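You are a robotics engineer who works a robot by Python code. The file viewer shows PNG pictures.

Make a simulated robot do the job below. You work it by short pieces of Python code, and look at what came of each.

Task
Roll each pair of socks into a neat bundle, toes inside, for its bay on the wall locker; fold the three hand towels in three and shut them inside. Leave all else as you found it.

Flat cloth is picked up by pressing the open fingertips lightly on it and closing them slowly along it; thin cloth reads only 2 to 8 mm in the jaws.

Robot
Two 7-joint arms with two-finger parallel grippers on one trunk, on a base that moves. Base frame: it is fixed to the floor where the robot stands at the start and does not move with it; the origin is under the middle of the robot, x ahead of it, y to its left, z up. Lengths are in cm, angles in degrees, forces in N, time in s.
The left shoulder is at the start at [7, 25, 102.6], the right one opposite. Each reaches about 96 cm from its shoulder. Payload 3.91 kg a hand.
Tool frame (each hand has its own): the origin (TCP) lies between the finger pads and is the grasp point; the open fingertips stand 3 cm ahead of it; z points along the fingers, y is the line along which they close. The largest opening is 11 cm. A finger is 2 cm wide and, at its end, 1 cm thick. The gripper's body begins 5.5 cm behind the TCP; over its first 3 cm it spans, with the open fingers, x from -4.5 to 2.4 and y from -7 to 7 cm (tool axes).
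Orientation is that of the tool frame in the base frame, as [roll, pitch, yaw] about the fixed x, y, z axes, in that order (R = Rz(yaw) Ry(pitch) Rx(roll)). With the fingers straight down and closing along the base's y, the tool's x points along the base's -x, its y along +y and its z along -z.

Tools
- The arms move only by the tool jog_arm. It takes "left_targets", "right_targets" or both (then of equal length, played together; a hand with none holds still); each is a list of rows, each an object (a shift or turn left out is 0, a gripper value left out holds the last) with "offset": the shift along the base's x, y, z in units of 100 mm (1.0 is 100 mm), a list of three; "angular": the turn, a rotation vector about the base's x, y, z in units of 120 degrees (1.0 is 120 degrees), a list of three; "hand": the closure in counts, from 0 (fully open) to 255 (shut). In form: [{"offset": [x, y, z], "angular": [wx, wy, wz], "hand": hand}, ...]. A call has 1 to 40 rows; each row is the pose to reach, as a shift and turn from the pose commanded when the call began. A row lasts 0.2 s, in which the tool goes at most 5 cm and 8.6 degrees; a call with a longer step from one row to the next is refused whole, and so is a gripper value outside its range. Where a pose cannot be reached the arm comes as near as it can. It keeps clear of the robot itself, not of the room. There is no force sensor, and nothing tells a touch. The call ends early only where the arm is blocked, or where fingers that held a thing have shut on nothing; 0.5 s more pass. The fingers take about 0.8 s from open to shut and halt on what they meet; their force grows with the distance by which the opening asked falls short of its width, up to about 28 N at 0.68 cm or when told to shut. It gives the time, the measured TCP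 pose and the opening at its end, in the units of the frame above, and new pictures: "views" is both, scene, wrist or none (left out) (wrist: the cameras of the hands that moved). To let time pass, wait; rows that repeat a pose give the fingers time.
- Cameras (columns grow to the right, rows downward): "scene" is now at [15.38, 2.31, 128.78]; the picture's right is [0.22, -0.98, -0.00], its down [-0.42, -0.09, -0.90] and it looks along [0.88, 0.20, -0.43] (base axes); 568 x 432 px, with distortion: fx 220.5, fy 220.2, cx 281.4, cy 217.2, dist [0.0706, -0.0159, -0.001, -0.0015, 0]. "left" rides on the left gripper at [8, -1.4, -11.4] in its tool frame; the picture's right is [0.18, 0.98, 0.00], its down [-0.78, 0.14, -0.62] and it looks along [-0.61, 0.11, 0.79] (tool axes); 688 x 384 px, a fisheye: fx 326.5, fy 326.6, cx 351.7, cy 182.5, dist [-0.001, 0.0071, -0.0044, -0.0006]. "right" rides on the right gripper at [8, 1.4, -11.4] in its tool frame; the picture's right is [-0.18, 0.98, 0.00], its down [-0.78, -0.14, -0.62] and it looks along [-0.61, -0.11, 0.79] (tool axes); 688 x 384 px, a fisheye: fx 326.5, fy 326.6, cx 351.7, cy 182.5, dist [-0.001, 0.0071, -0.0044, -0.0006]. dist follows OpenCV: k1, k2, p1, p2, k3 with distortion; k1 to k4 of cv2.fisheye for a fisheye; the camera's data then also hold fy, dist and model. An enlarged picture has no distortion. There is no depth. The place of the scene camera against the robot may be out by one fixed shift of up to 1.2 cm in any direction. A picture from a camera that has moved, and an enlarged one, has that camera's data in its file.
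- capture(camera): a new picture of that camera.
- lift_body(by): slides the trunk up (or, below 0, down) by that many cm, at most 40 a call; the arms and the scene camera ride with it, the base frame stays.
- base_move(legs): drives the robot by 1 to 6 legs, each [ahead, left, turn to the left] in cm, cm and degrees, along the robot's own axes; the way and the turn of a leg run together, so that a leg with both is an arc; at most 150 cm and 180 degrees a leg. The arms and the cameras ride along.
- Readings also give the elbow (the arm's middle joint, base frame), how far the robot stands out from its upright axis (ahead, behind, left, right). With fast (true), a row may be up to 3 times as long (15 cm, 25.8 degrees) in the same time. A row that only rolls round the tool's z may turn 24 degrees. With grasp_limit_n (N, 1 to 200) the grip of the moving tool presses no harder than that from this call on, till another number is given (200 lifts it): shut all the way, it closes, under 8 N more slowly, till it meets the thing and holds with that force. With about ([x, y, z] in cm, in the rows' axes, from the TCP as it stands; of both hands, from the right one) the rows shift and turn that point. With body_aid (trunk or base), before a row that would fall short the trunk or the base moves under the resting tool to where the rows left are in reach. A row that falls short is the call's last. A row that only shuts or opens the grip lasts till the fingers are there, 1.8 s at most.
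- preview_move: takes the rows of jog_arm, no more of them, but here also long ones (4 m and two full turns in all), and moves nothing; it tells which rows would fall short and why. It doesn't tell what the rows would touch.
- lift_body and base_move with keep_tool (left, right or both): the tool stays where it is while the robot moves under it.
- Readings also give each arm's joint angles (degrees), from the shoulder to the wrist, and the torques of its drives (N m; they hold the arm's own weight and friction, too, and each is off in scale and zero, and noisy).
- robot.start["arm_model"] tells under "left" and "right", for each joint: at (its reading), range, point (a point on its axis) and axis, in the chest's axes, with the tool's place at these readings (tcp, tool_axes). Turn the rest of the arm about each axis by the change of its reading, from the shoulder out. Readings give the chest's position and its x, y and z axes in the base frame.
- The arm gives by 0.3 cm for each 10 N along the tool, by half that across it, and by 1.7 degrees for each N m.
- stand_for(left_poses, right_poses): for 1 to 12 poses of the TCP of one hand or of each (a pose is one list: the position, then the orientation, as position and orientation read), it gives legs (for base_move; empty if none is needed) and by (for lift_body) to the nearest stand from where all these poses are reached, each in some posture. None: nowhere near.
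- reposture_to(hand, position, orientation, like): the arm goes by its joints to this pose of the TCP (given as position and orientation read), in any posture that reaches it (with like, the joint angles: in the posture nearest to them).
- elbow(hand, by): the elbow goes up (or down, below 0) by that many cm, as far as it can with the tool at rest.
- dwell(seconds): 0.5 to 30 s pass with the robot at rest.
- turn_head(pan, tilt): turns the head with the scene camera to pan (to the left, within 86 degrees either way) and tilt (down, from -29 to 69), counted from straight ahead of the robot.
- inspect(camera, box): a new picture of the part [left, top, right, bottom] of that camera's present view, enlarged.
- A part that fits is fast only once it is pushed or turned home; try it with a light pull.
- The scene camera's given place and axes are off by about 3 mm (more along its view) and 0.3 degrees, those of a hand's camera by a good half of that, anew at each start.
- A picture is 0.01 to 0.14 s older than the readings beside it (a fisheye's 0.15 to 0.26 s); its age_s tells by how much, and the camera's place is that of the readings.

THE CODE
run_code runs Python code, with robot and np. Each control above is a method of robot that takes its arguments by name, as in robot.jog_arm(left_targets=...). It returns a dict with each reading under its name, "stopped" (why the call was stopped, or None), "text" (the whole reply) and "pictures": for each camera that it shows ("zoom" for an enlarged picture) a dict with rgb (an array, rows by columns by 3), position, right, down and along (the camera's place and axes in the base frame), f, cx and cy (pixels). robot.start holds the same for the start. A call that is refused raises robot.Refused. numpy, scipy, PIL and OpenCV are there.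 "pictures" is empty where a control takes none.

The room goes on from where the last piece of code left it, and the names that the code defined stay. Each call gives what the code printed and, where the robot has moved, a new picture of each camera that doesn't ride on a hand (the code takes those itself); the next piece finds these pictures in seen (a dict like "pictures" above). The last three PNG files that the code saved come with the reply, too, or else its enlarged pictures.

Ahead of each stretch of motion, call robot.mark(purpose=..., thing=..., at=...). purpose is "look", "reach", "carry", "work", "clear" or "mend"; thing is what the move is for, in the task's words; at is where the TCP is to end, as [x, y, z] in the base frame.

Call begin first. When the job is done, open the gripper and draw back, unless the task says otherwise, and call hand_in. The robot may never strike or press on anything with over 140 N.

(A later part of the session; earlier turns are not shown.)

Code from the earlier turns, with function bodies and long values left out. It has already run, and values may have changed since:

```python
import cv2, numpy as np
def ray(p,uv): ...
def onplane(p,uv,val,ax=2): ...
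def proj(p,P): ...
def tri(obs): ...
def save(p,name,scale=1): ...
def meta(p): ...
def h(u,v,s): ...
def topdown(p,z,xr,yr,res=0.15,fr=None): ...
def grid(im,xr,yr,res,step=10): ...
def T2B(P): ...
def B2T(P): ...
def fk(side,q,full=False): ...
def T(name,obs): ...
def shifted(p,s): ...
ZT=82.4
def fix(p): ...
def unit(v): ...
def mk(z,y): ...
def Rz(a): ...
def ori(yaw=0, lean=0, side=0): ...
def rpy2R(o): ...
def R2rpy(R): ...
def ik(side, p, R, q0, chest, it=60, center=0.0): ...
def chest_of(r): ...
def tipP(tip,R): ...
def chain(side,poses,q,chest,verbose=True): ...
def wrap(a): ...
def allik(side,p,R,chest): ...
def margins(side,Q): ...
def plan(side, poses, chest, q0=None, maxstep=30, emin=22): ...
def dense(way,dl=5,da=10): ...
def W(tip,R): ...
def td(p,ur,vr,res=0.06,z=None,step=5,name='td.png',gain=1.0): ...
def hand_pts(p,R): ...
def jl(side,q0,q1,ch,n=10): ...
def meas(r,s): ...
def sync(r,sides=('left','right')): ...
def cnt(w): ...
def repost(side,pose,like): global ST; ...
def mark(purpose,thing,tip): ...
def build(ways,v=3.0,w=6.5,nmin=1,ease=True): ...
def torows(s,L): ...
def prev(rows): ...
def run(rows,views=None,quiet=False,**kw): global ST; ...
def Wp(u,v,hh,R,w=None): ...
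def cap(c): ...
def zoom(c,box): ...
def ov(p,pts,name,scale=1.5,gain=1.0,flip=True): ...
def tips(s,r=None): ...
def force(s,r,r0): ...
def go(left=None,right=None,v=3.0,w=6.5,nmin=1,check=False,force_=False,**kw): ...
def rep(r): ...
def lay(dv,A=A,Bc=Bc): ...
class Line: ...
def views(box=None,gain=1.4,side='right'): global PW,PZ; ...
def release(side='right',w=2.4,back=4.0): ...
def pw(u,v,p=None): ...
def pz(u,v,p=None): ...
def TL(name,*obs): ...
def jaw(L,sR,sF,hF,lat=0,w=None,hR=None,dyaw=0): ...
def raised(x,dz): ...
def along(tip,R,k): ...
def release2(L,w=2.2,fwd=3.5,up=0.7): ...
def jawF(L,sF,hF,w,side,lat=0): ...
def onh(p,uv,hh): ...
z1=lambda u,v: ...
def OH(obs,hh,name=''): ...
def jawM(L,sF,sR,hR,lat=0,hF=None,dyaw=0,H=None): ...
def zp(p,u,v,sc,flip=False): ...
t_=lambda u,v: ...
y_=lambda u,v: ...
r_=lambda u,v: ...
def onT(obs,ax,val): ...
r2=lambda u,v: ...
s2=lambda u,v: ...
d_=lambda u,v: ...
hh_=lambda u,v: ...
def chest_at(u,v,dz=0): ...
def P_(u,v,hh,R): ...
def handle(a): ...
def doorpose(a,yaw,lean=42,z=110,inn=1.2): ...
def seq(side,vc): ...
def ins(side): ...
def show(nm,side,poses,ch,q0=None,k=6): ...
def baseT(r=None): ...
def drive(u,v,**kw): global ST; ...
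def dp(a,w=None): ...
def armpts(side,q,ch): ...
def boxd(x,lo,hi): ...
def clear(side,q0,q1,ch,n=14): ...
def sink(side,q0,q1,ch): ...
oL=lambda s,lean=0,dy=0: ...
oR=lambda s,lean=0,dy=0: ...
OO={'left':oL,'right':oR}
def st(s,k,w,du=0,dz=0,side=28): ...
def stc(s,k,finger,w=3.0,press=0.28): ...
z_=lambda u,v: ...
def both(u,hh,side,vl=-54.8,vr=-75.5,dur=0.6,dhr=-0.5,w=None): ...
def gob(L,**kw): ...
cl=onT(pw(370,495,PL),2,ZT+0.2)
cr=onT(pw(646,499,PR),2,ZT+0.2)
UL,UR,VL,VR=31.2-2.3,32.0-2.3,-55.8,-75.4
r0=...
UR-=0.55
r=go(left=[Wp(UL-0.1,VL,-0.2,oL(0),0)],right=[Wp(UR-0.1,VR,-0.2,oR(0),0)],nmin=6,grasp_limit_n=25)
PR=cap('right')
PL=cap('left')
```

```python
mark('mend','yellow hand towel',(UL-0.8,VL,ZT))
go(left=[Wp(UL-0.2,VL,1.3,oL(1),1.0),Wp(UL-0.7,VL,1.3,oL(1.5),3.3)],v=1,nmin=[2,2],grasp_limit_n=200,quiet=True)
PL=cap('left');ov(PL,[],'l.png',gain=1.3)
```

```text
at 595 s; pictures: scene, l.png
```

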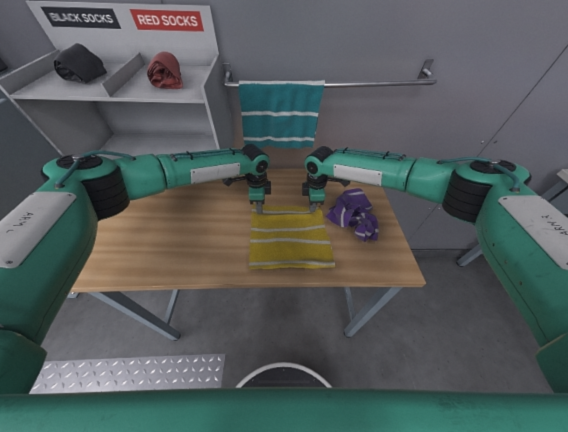

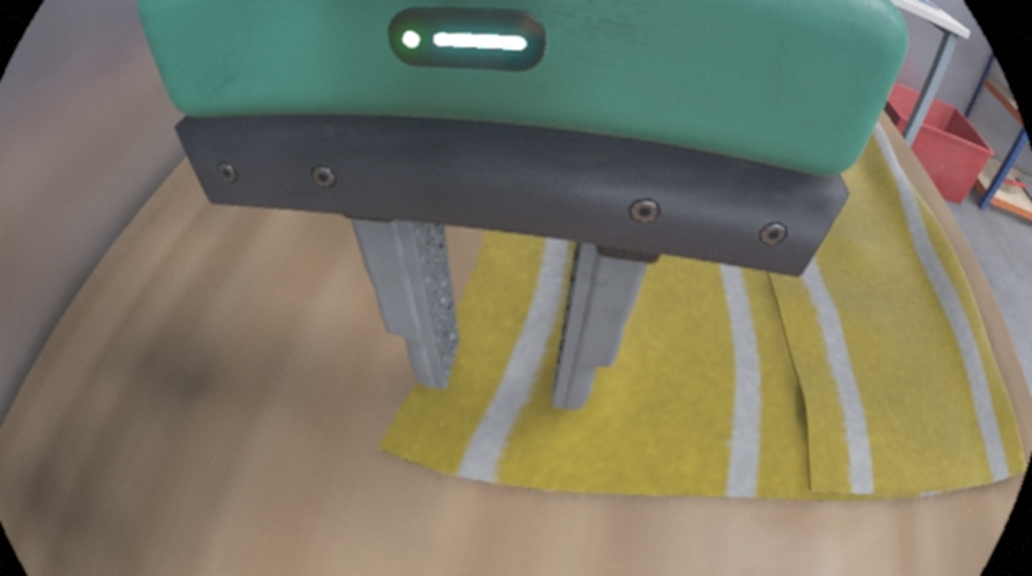

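```python
a=onT(pw(381,448,PL),2,ZT+0.2);b=onT(pw(470,272,PL),2,ZT+0.2);uh=np.interp(-VL,[-a[1],-b[1]],[a[0],b[0]]);print(np.round(a,1),np.round(b,1),uh)
UL=uh-0.8-1.65
r=go(left=[Wp(UL,VL,0.5,oL(1.5),3.3),Wp(UL,VL,-0.42,oL(1.5),3.3)],v=[0.8,0.45])
print(force('left',r,r0))
r=go(left=[Wp(UL+0.1,VL,-0.42,oL(1.5),0)],nmin=6,grasp_limit_n=25)
PL=cap('left');ov(PL,[],'l.png',gain=1.3)
```

```text
[ 31.9 -52.6  82.6] [ 30.6 -60.9  82.6] 31.41215904080313
L tip [ 29.02 -55.74  -0.02] err [0.05 0.06 0.4 ] 0.1 w 3.31 q [78, 17, -100, 66, 84, -72, -38]
R tip [ 29.16 -75.34   0.02] err [0.08 0.05 0.22] 0.5 w 0.22 q [78, 19, -99, 66, 84, -73, -42]
t 595.7 stopped None
[-2.01  1.59  9.94]
L tip [ 29.12 -55.83  -0.06] err [ 0.05 -0.03  0.36] 0.2 w 0.0 q [78, 17, -100, 66, 84, -72, -38]
R tip [ 29.16 -75.33   0.02] err [0.08 0.06 0.22] 0.5 w 0.22 q [78, 19, -99, 66, 85, -73, -42]
t 602.7 stopped None
at 603 s; pictures: scene, l.png
```

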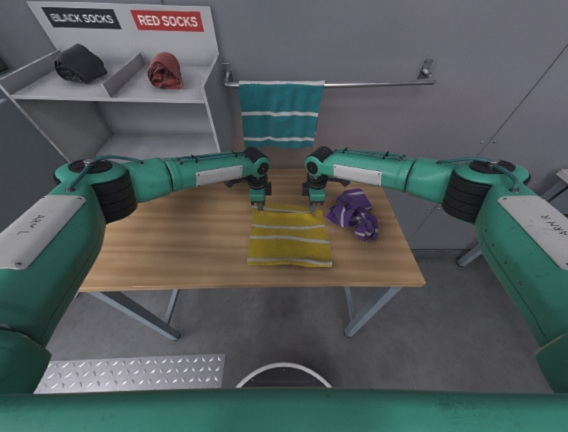

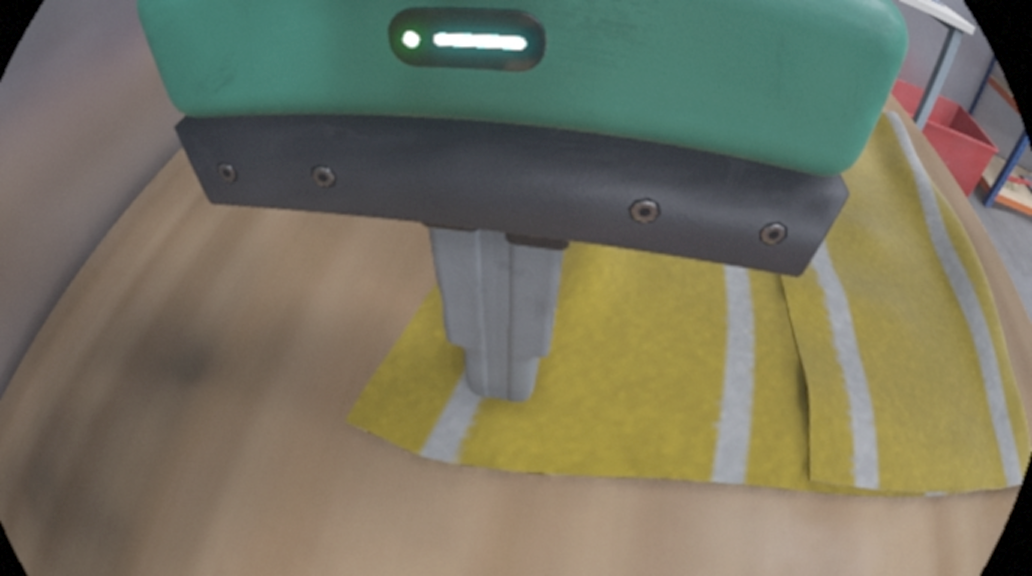

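```python
go(left=[Wp(UL,VL,1.2,oL(1),1.5),Wp(UL+0.3,VL,1.3,oL(0),5.0)],v=1,nmin=[2,2],grasp_limit_n=200,quiet=True)
PL=cap('left');ov(PL,[],'l.png',gain=1.3)
```

```text
at 604 s; pictures: scene, l.png
```

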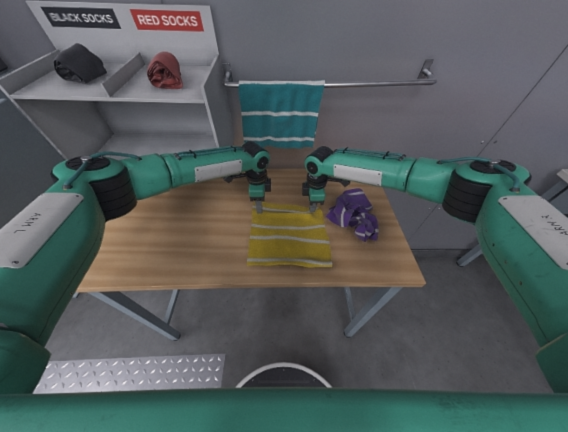

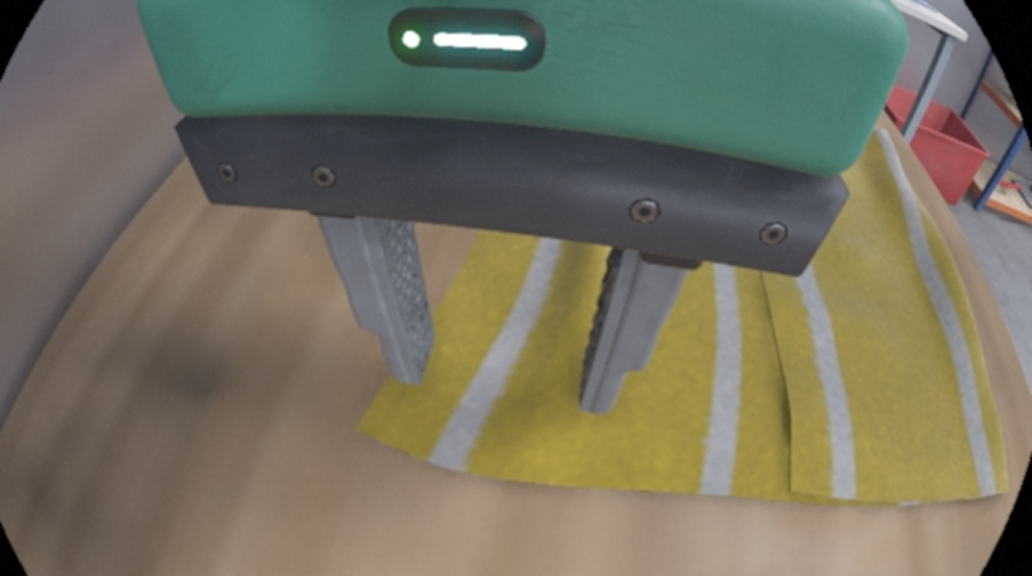

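```python
a=onT(pw(359,429,PL),2,ZT+0.2);b=onT(pw(465,262,PL),2,ZT+0.2);uh=np.interp(-VL,[-a[1],-b[1]],[a[0],b[0]]);print(np.round(a,1),np.round(b,1),uh)
UL=uh-0.9-2.4
r=go(left=[Wp(UL,VL,0.5,oL(0.3),4.8),Wp(UL,VL,-0.35,oL(0.3),4.8)],v=[0.8,0.45],quiet=True)
r=go(left=[Wp(UL-1.6,VL,-0.35,oL(0.4),0)],nmin=6,grasp_limit_n=25);UL-=1.6
PL=cap('left');ov(PL,[],'l.png',gain=1.3)
```

```text
[ 34.  -53.1  82.6] [ 32.  -61.3  82.6] 33.30214528768167
L tip [ 28.58 -55.83  -0.03] err [ 0.16 -0.01  0.32] 0.5 w 0.27 q [78, 17, -100, 66, 84, -72, -39]
R tip [ 29.16 -75.33   0.02] err [0.09 0.06 0.22] 0.5 w 0.22 q [78, 19, -99, 66, 85, -73, -42]
t 606.3 stopped None
at 606 s; pictures: scene, l.png
```

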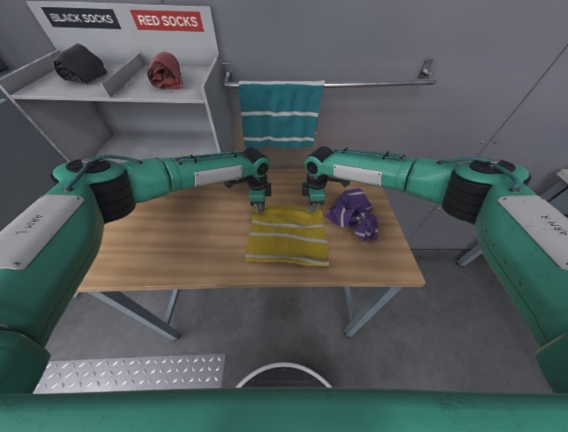

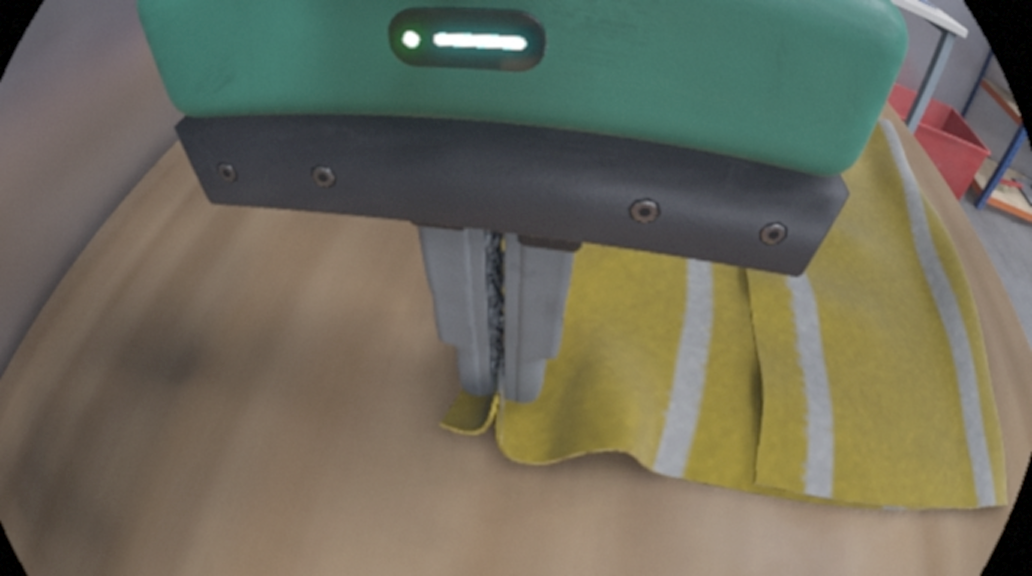

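```python
Z=zoom('scene',[220,185,360,300]);td(Z,(0,38),(-84,-46),res=0.04,z=ZT+0.3,step=2,gain=1.3)
PR=cap('right');ov(PR,[],'r.png',gain=1.3)
print('L fold',np.round(onT(pw(1006,505,PL),2,ZT+0.6),1),'flap',np.round(onT(pw(754,485,PL),2,ZT+0.3),1))
```

```text
L fold [  7.7 -51.4  83. ] flap [ 20.1 -52.7  82.7]
at 606 s; pictures: td.png, r.png
```

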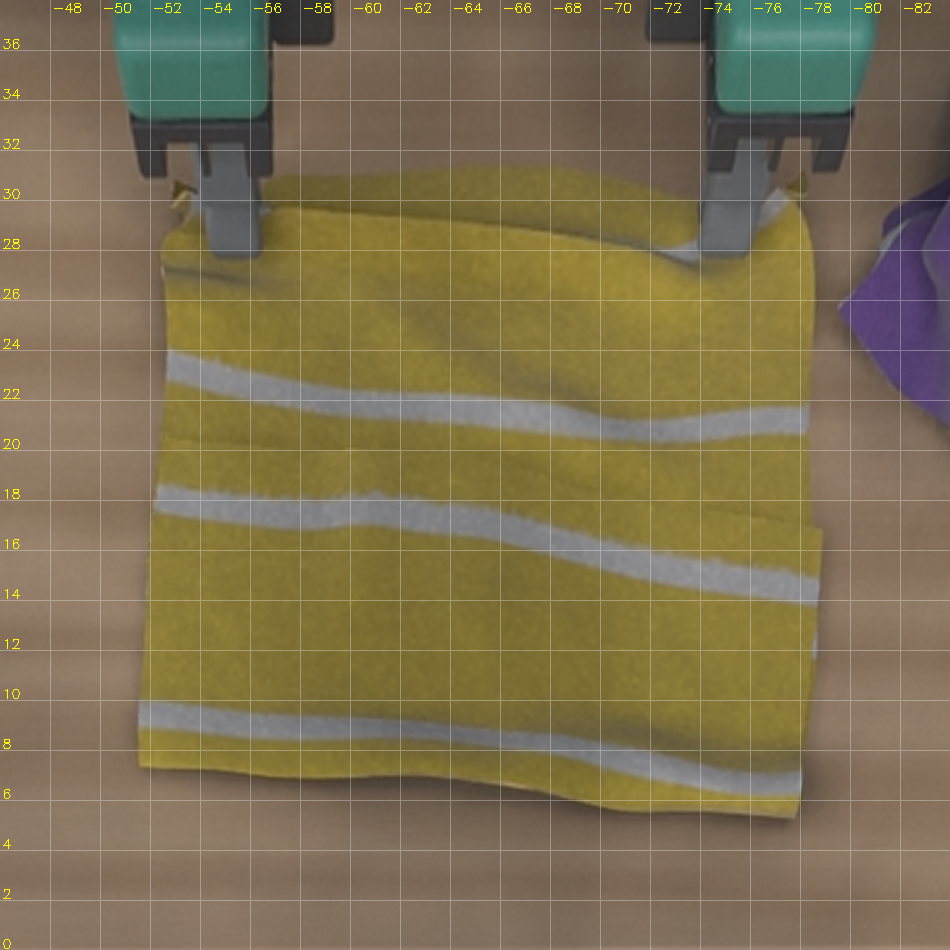

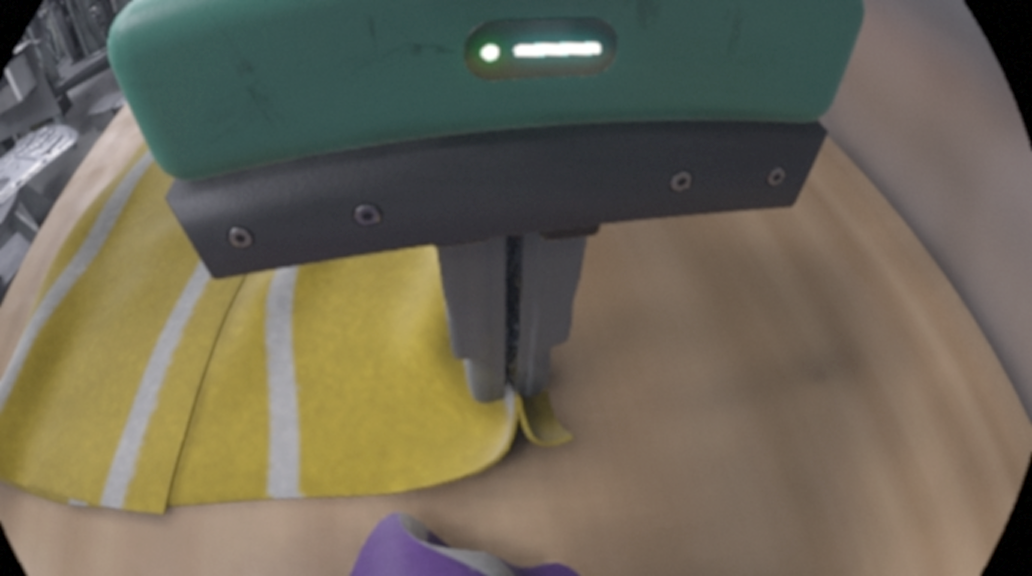

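```python
def arc(side,u0,uc,u1,v0,v1,hend=1.8):
    out=[]
    for a,s in zip((28,60,90,125,158,180),(5,12,22,36,47,50)):
        f=a/180;rad=(u0-uc)*(1-f)+(uc-u1)*f;t=np.radians(a)
        out.append(Wp(uc+rad*np.cos(t),v0+(v1-v0)*f,max(rad*0.97*np.sin(t)+0.3*f,hend if a>90 else 0),OO[side](s)))
    return out
mark('work','yellow hand towel',(13,-54.9,ZT+1.8))
go(left=arc('left',28.5,20.8,13.0,VL,VL+0.9),right=arc('right',29.1,19.2,9.6,VR,VR+0.6),v=2.0)
PR=cap('right');ov(PR,[],'r.png',gain=1.3);PL=cap('left');ov(PL,[],'l.png',gain=1.3)
Z=zoom('scene',[220,185,360,300]);td(Z,(0,30),(-84,-46),res=0.04,z=ZT+0.6,step=2,gain=1.3)
```

```text
L tip [ 13.01 -54.89   1.71] err [ 0.01  0.02 -0.1 ] 0.3 w 0.25 q [74, 30, -117, 120, 8, -84, 22]
R tip [  9.57 -74.67   1.78] err [-0.03  0.12 -0.03] 0.4 w 0.2 q [72, 32, -118, 125, 5, -87, 22]
t 610.1 stopped None
at 610 s; pictures: scene, r.png, l.png, td.png
```

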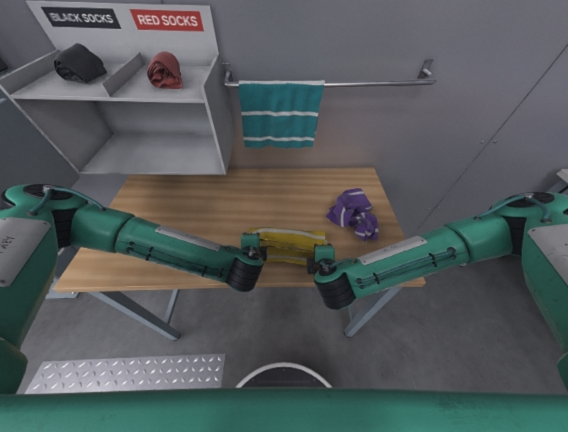

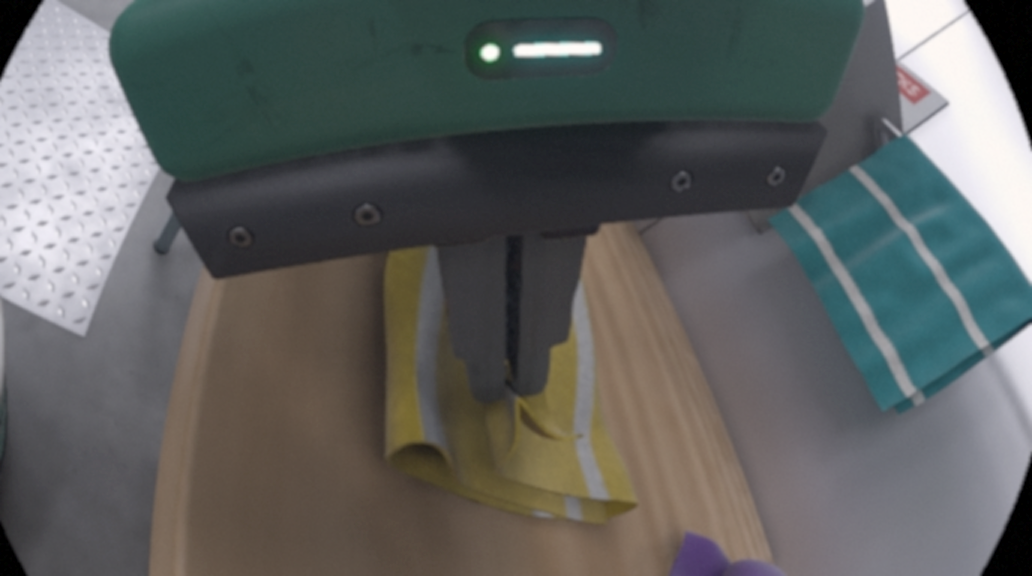

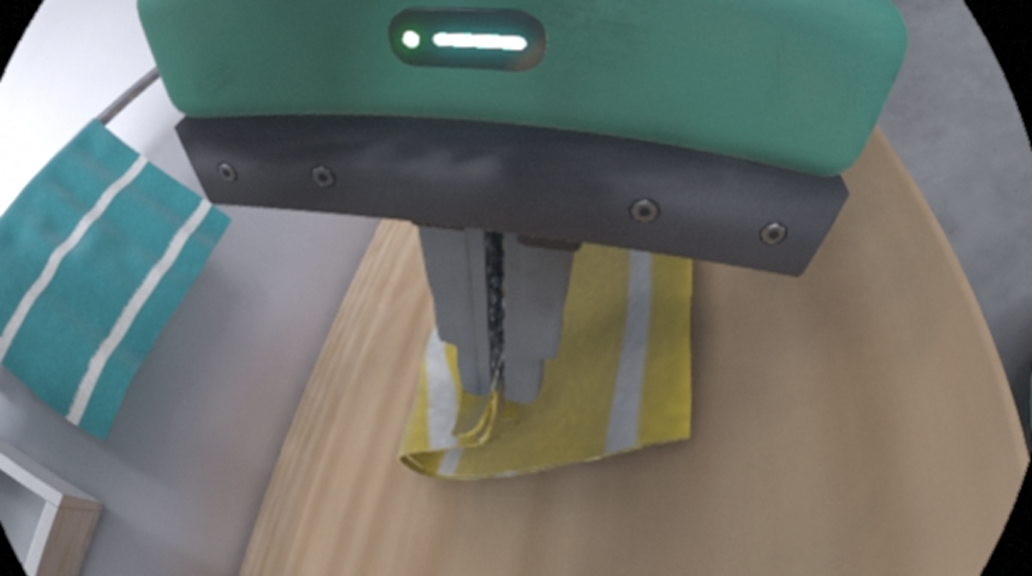

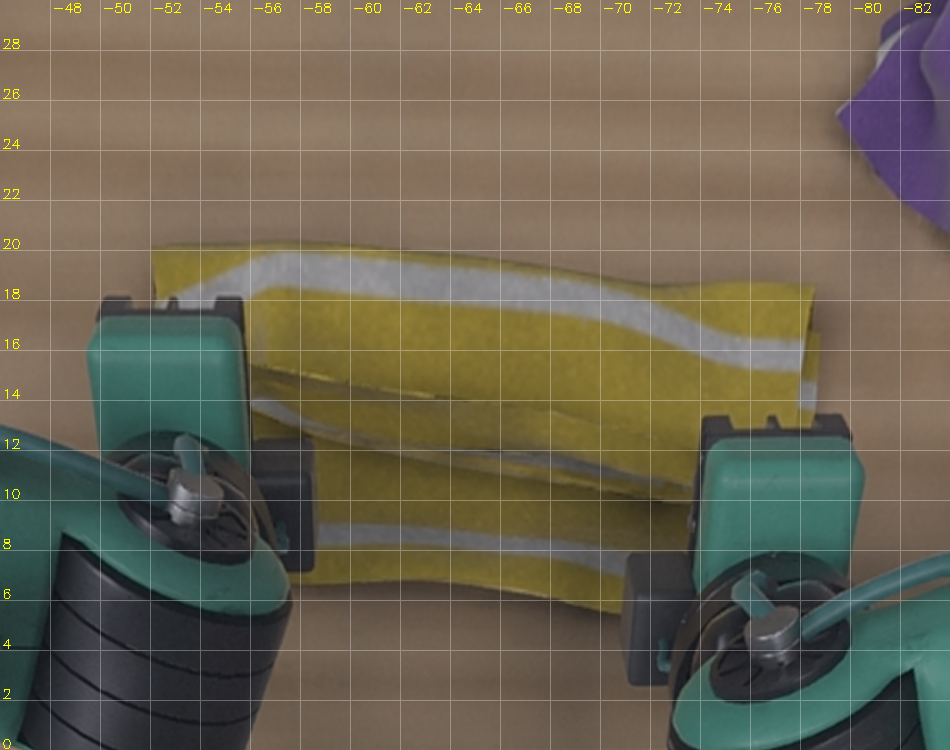

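```python
mark('clear','yellow hand towel',(10,-54.9,ZT+14))
xl=release('left',2.6,4.0);xr=release('right',2.4,4.0)
xl[1]=(xl[1][0]+[-2.2,0,-0.8],)+xl[1][1:];xr[1]=(xr[1][0]+[-1.2,0,-0.6],)+xr[1][1:]
go(left=xl+[Wp(8,-54.9,13,oL(36),4),Wp(16,-54.5,26,oL(30),4.4)],right=xr+[Wp(6,-74.6,13,oR(36),4),Wp(16,-74,26,oR(30),4.4)],v=[1.5,1.6,2.6,3.4],nmin=[3,2,2,2],grasp_limit_n=200)
Z=zoom('scene',[220,200,360,300]);td(Z,(0,26),(-84,-46),res=0.04,z=ZT+0.6,step=2,gain=1.3)
PR=cap('right');ov(PR,[],'r.png',gain=1.3);PL=cap('left');ov(PL,[],'l.png',gain=1.3)
```

```text
L tip [ 16.05 -54.46  25.85] err [ 0.05  0.04 -0.15] 0.1 w 4.36 q [97, 35, -91, 121, 66, -87, -3]
R tip [ 16.09 -73.95  25.83] err [ 0.08  0.06 -0.18] 0.2 w 4.3 q [95, 35, -90, 121, 65, -88, -5]
t 614.5 stopped None
at 614 s; pictures: scene, td.png, r.png, l.png
```

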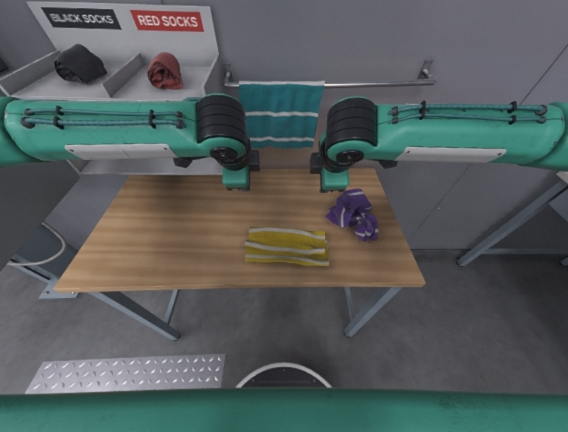

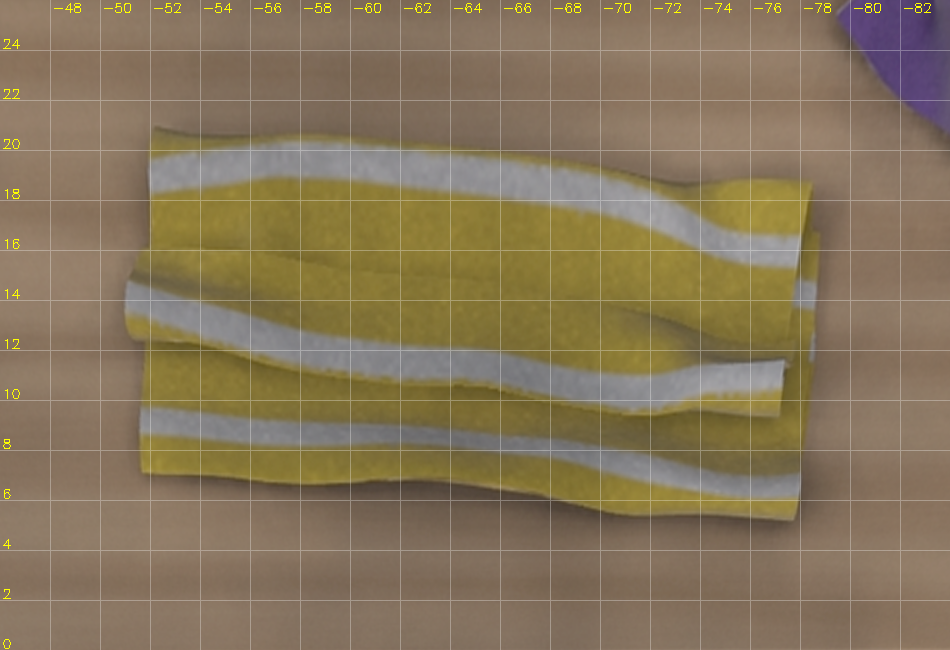

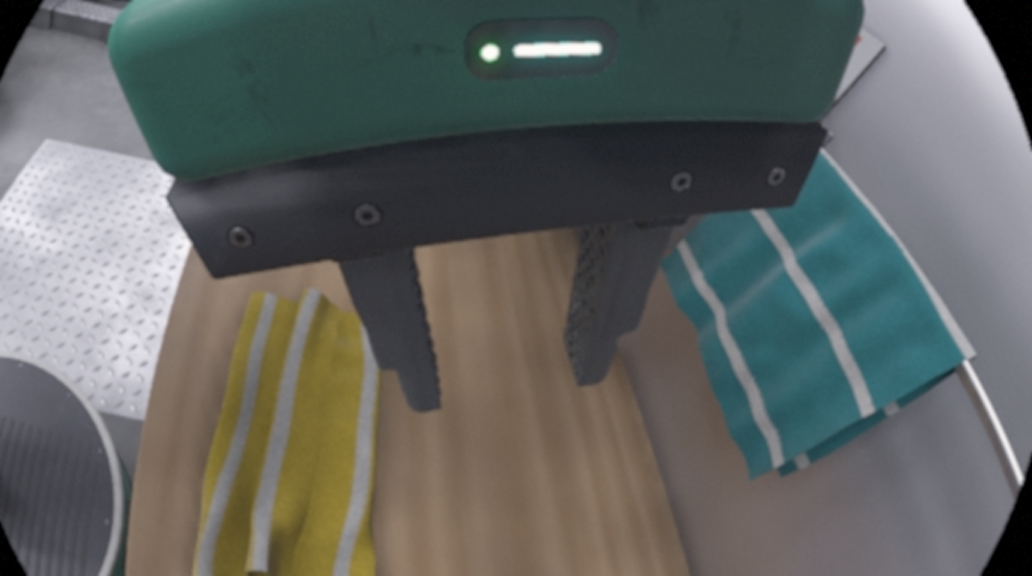

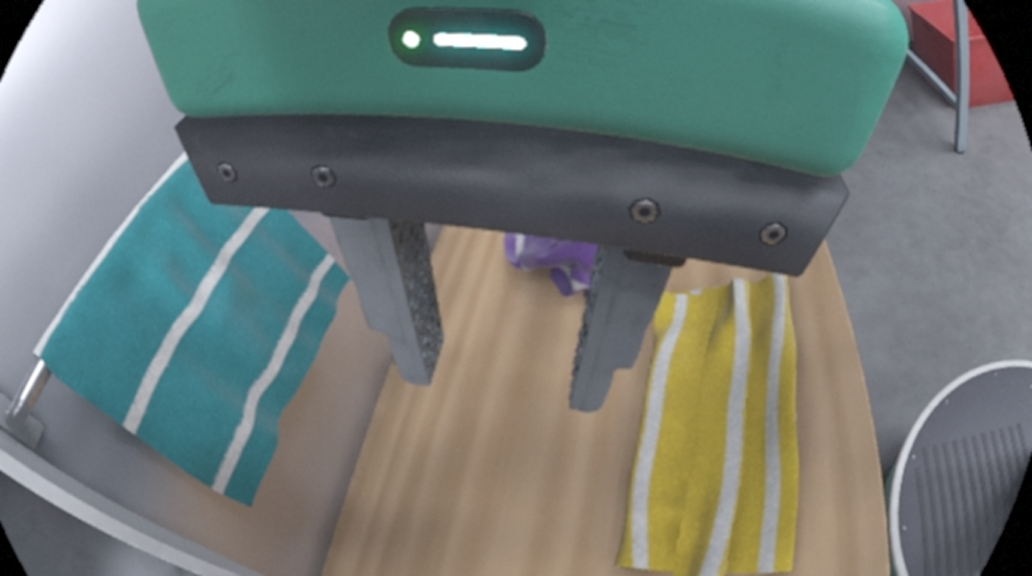

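```python
def edge(s,u,v,hh,side=15,w=4.3):
    a=np.radians(side);return Wp(u+(w/2+1)*np.cos(a),v,hh+(w/2+1)*np.sin(a),OO[s](side))
mark('mend','yellow hand towel',(10,-57,ZT+2))
Lw=[edge('left',u,-57,hh) for u,hh in[(16.8,5),(16.3,0.62),(12.5,0.62),(9.5,0.8),(7.2,1.3),(5.5,5)]]
Rw=[edge('right',u,-71,hh) for u,hh in[(15.0,5),(14.5,0.66),(11,0.66),(8,0.85),(5.8,1.35),(4.2,5)]]
go(left=Lw,right=Rw,v=[3.4,1.6,1.3,1.3,1.3,2])
Z=zoom('scene',[220,200,360,300]);td(Z,(0,26),(-84,-46),res=0.04,z=ZT+0.6,step=2,gain=1.3)
PR=cap('right');ov(PR,[],'r.png',gain=1.3);PL=cap('left');ov(PL,[],'l.png',gain=1.3)
```

```text
L tip [  8.63 -56.94   5.68] err [ 0.08  0.06 -0.13] 0.0 w 4.36 q [79, 30, -101, 118, 58, -81, 4]
R tip [  7.28 -70.94   5.58] err [ 0.03  0.06 -0.23] 0.1 w 4.3 q [78, 30, -100, 120, 57, -82, 4]
t 619.0 stopped None
at 619 s; pictures: scene, td.png, r.png, l.png
```

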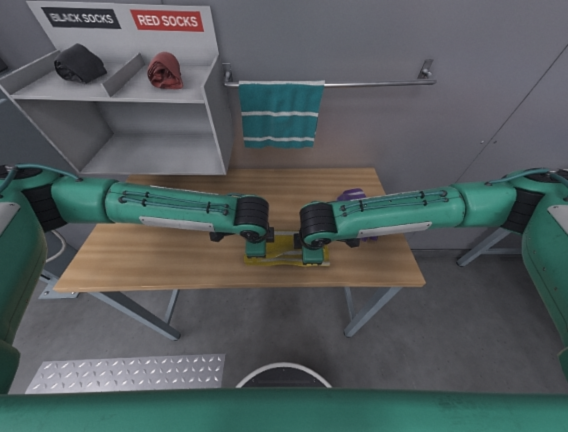

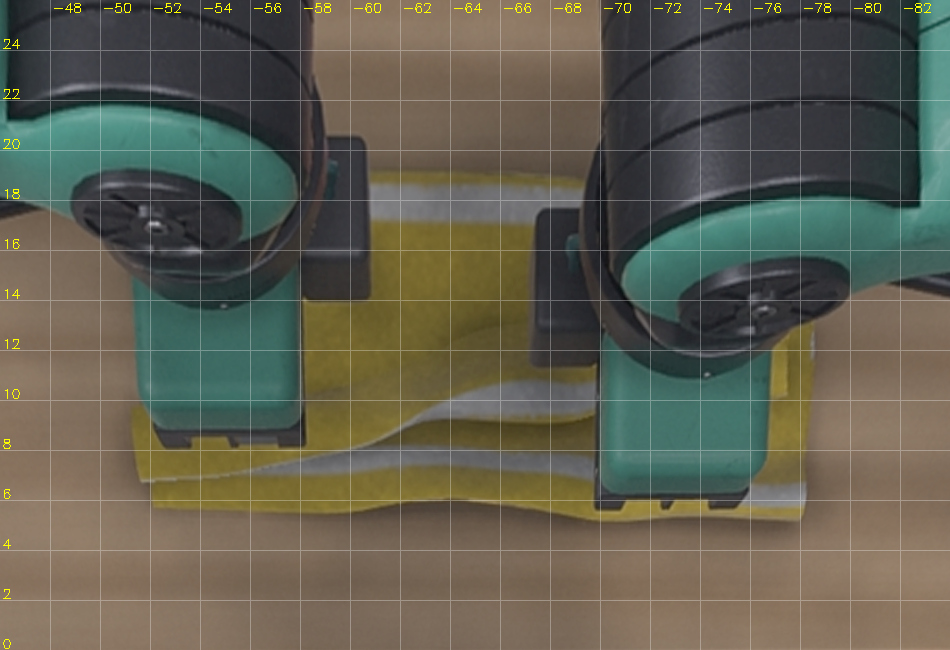

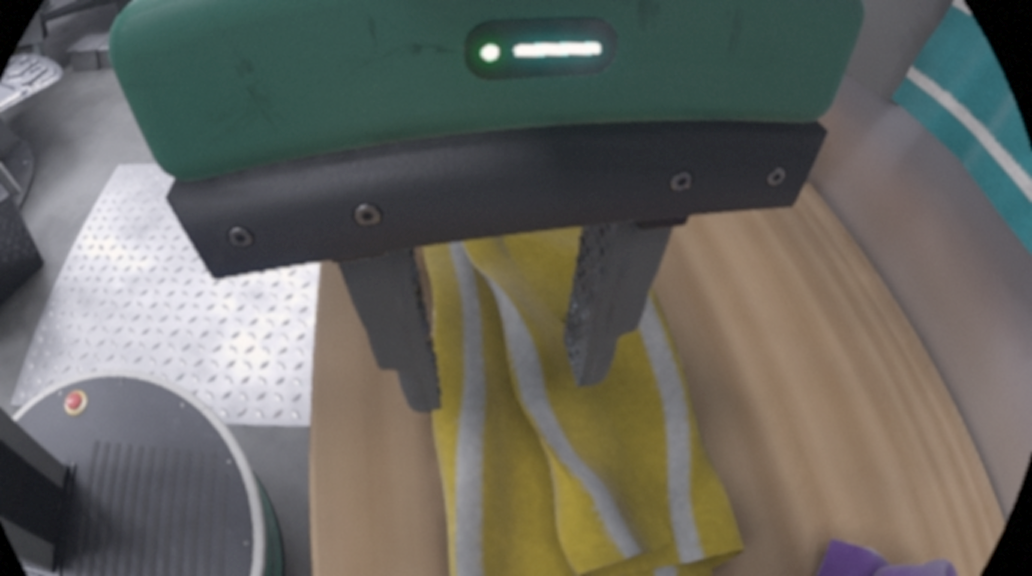

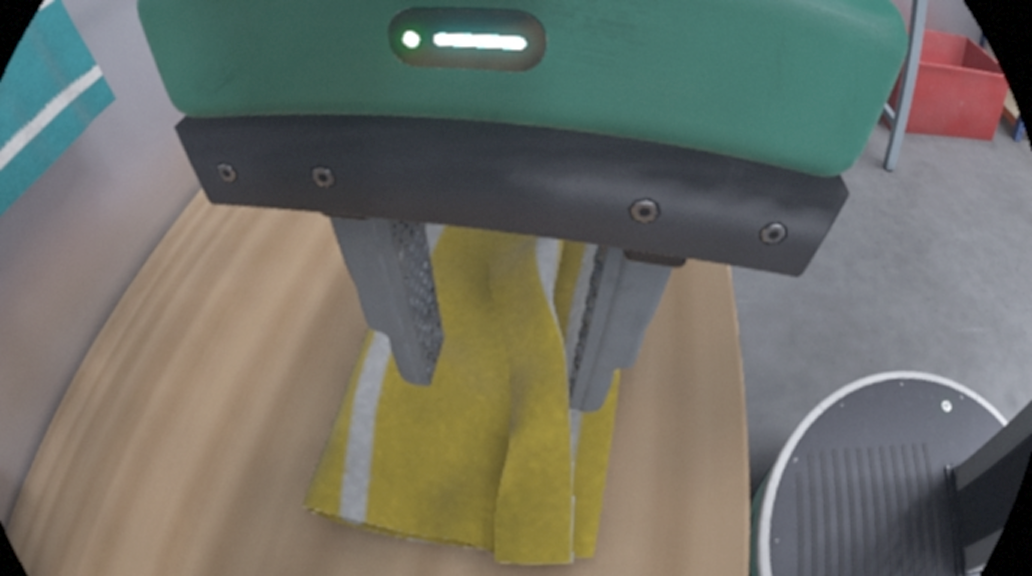

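```python
ZL=zoom('left',[270,0,500,130]);ov(ZL,[],'zl.png',1.4,gain=1.5);ZR=zoom('right',[180,0,410,200]);ov(ZR,[],'zr.png',1.4,gain=1.5)
Z=zoom('scene',[238,228,338,278]);ov(Z,[],'z.png',1.8,gain=1.5,flip=False)
```

```text
at 619 s; pictures: zl.png, zr.png, z.png
```

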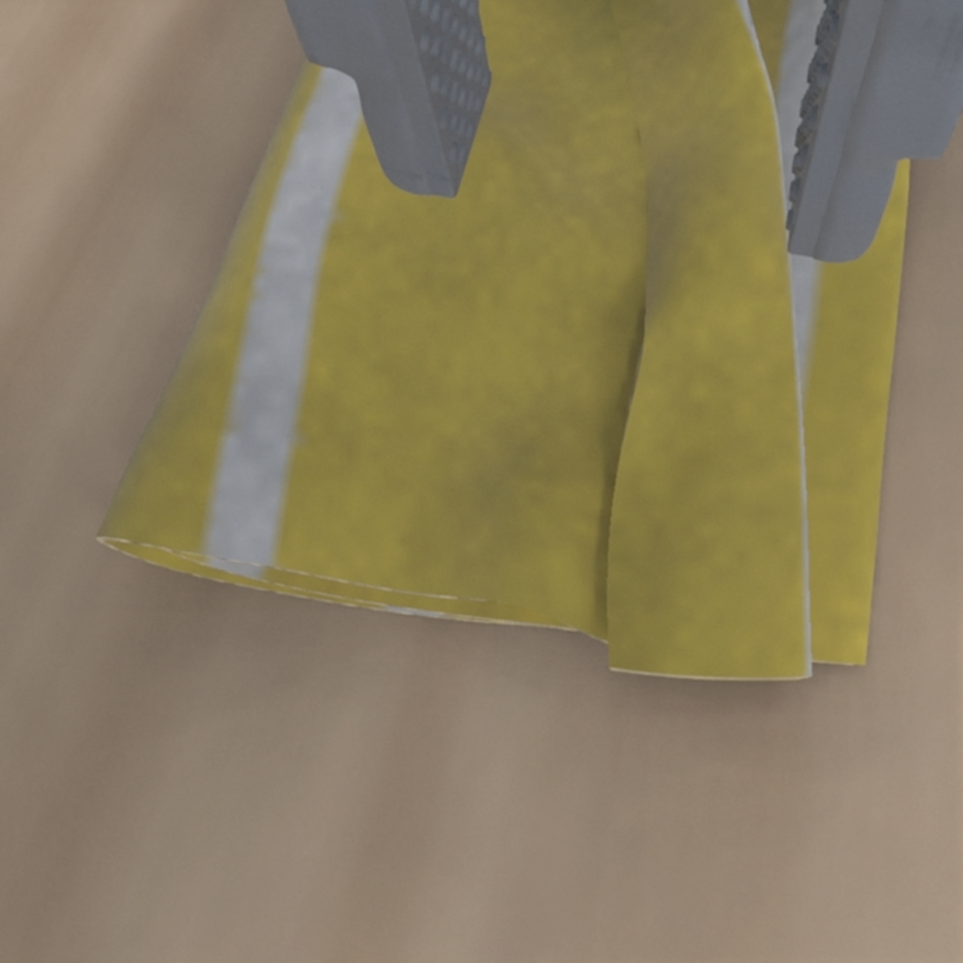

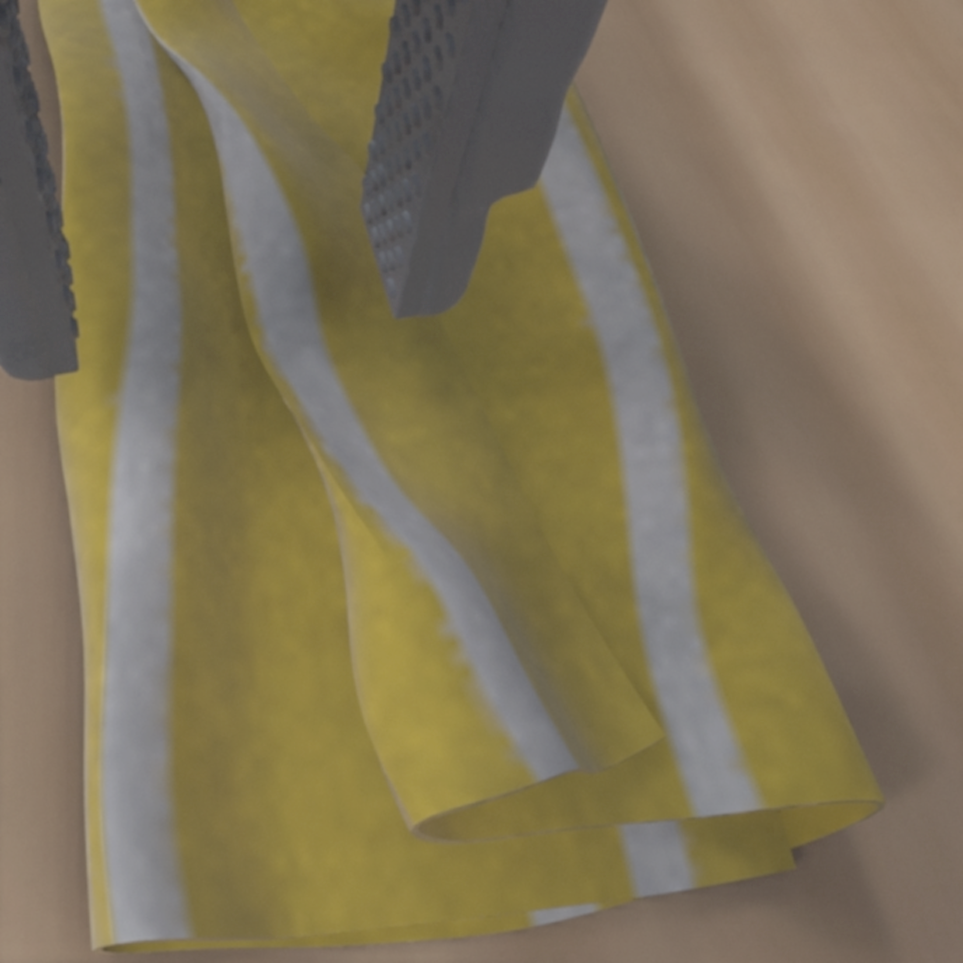

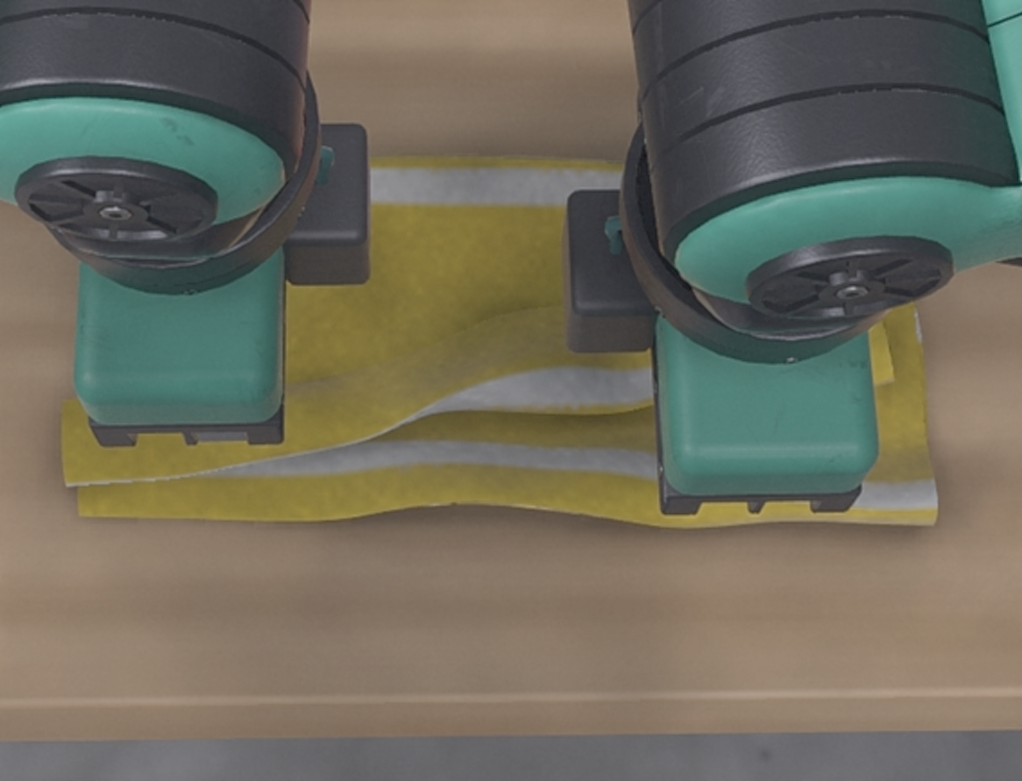

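```python
l_=lambda u,v:zp(ZL,u,v,1.4,True);r_=lambda u,v:zp(ZR,u,v,1.4,True)
def pr(nm,o,hh): x=onT(o,2,ZT+hh);print(nm,np.round(x[:2],1));return x
for p_ in[(610,665),(612,520),(645,300),(638,130)]: pr('L stub edge',l_(*p_),0.6)
for p_ in[(810,675),(798,400),(770,80)]: pr('L stub fold',l_(*p_),1.2)
for p_ in[(100,540),(230,250)]: pr('L fold2',l_(*p_),0.6)
for p_ in[(866,663),(905,250)]: pr('L fold1',l_(*p_),0.6)
for p_ in[(665,738),(560,560),(440,320),(350,140)]: pr('R stub edge',r_(*p_),0.4)
for p_ in[(414,828),(345,560),(250,330),(200,100)]: pr('R stub fold',r_(*p_),0.9)
for p_ in[(882,803),(740,510),(640,240)]: pr('R fold2',r_(*p_),0.6)
for p_ in[(93,948),(75,550),(62,200)]: pr('R fold1',r_(*p_),0.6)
```

```text
L stub edge [  9.3 -51.5]
L stub edge [  9.7 -53.4]
L stub edge [  9.8 -57.2]
L stub edge [ 10.6 -60.8]
L stub fold [  6.3 -51.6]
L stub fold [  6.8 -55.4]
L stub fold [  7.9 -61.6]
L fold2 [ 19.  -52.1]
L fold2 [ 18.9 -57.7]
L fold1 [  5.6 -52. ]
L fold1 [  5.3 -58.4]
R stub edge [ 15.7 -77. ]
R stub edge [ 14.9 -73.9]
R stub edge [ 14.1 -68.9]
R stub edge [ 13.3 -64. ]
R stub fold [ 10.5 -77.7]
R stub fold [ 10.4 -73.7]
R stub fold [  9.6 -69.2]
R stub fold [  9.6 -63.4]
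R fold2 [ 19.3 -78.6]
R fold2 [ 19.2 -73.4]
R fold2 [ 19.9 -67. ]
R fold1 [  5.5 -78.3]
R fold1 [  5.8 -73. ]
R fold1 [  6.3 -65.9]
at 619 s; pictures: none, as the robot has not moved
```

```python
BIAS={'left':0.65,'right':0.0}
def po(s,uf,v,w,hh=0.0,dt=0.12):
    return Wp(uf-w/2,v,hh,OO[s](BIAS[s]-np.degrees(np.arctan(dt/(w+1)))),w)
PO={'left':(11.6,-56.5),'right':(16.0,-71.5)}
mark('mend','yellow hand towel',(8,-56.5,ZT))
go(left=[po('left',*PO['left'],1.6,2.5),po('left',*PO['left'],1.6,0.7),po('left',*PO['left'],1.6)],right=[po('right',*PO['right'],1.5,2.5),po('right',*PO['right'],1.5,0.7),po('right',*PO['right'],1.5)],v=[2.2,1,0.45])
PR=cap('right');ov(PR,[],'r0.png',gain=1.3)
go(left=[po('left',*PO['left'],w) for w in(2.4,3.3,4.2)],right=[po('right',*PO['right'],w) for w in(2.5,3.5,4.5)],nmin=1)
PR=cap('right');ov(PR,[],'r.png',gain=1.3);PL=cap('left');ov(PL,[],'l.png',gain=1.3)
```

```text
L tip [ 10.84 -56.53   0.18] err [ 0.03 -0.03  0.18] 0.2 w 1.57 q [75, 28, -100, 102, 75, -77, -13]
R tip [ 15.33 -71.45   0.18] err [0.05 0.06 0.18] 0.5 w 1.49 q [75, 25, -98, 92, 77, -78, -21]
t 620.9 stopped None
L tip [  9.69 -56.53   0.18] err [ 0.19 -0.02  0.18] 0.2 w 4.12 q [75, 29, -100, 104, 73, -76, -11]
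R tip [ 13.97 -71.38   0.18] err [0.19 0.11 0.18] 0.6 w 4.52 q [75, 26, -98, 96, 75, -77, -18]
t 622.1 stopped None
at 622 s; pictures: scene, r0.png, r.png, l.png
```

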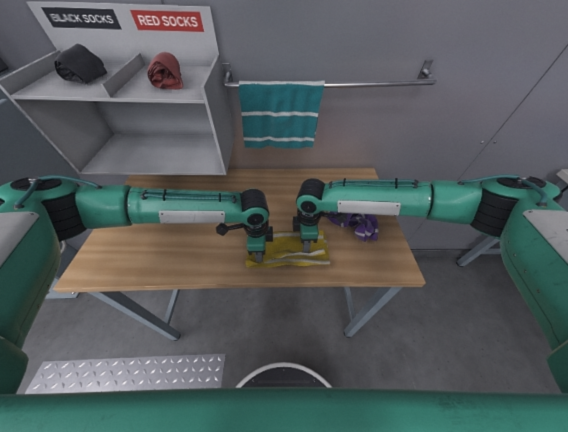

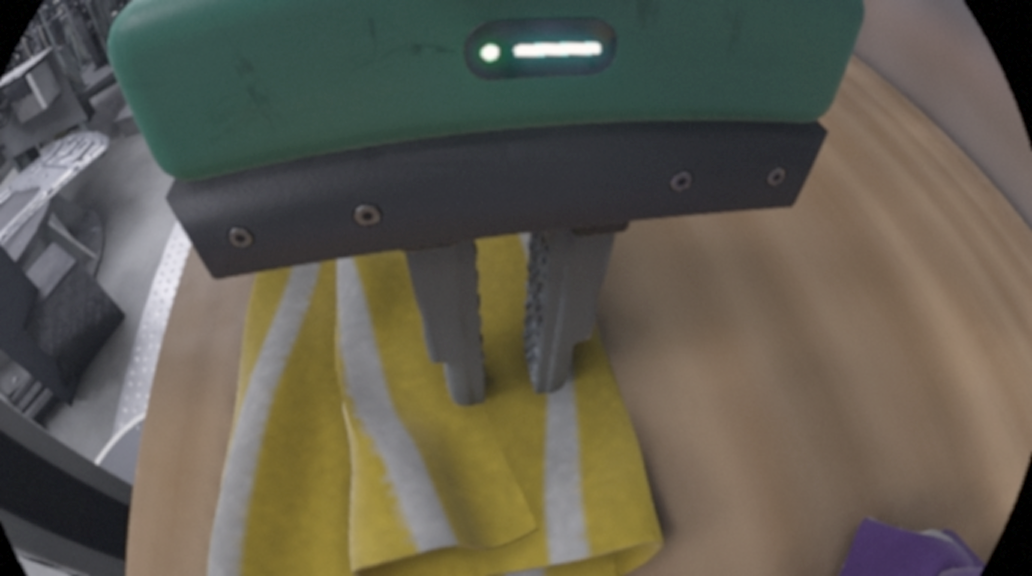

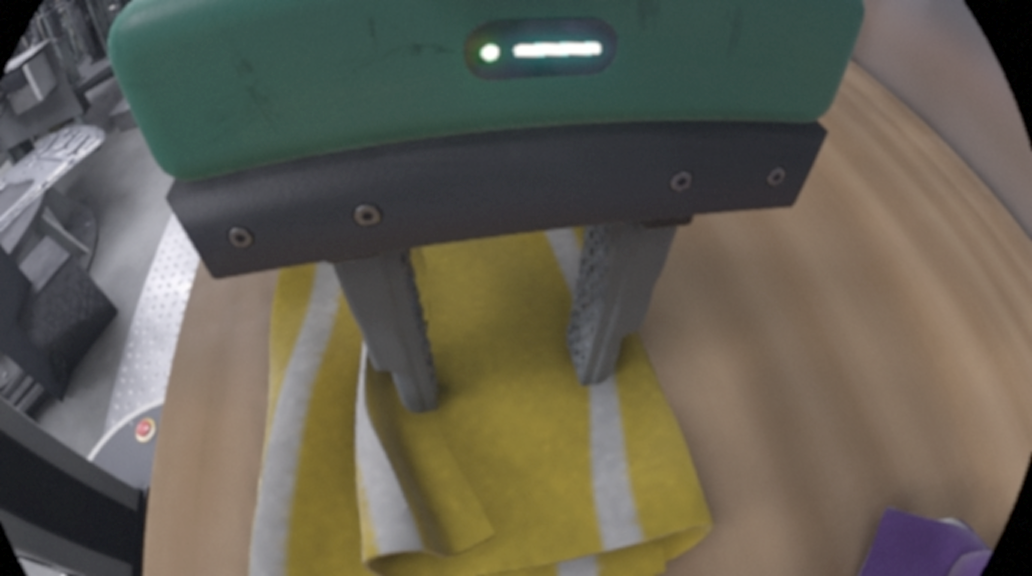

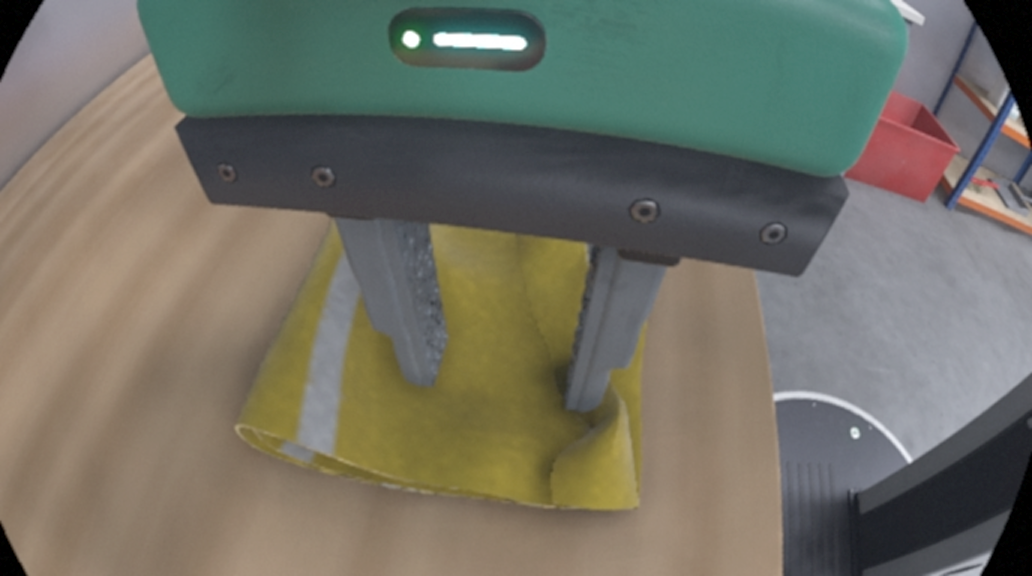

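```python
wl=np.linspace(4.2,7.6,7)[1:];wr=np.linspace(4.5,11,7)[1:]
go(left=[po('left',*PO['left'],w,0.0 if w<6.3 else 0.08,dt=0.1) for w in wl]+[po('left',*PO['left'],7.6,5.5)],right=[po('right',*PO['right'],w,0.0,dt=0.1) for w in wr]+[po('right',*PO['right'],11,5.5)],v=[3]*6+[1.8],nmin=1)
PR=cap('right');ov(PR,[],'r.png',gain=1.3);PL=cap('left');ov(PL,[],'l.png',gain=1.3)
Z=zoom('scene',[238,222,338,280]);ov(Z,[],'z.png',1.8,gain=1.5,flip=False)
```

```text
L tip [  7.87 -56.46   5.43] err [ 0.07  0.02 -0.07] 0.3 w 7.54 q [79, 30, -99, 111, 76, -81, -7]
R tip [ 10.56 -71.45   5.34] err [ 0.06  0.06 -0.16] 0.2 w 11.0 q [78, 29, -97, 106, 77, -81, -12]
t 625.0 stopped None
at 625 s; pictures: scene, r.png, l.png, z.png
```

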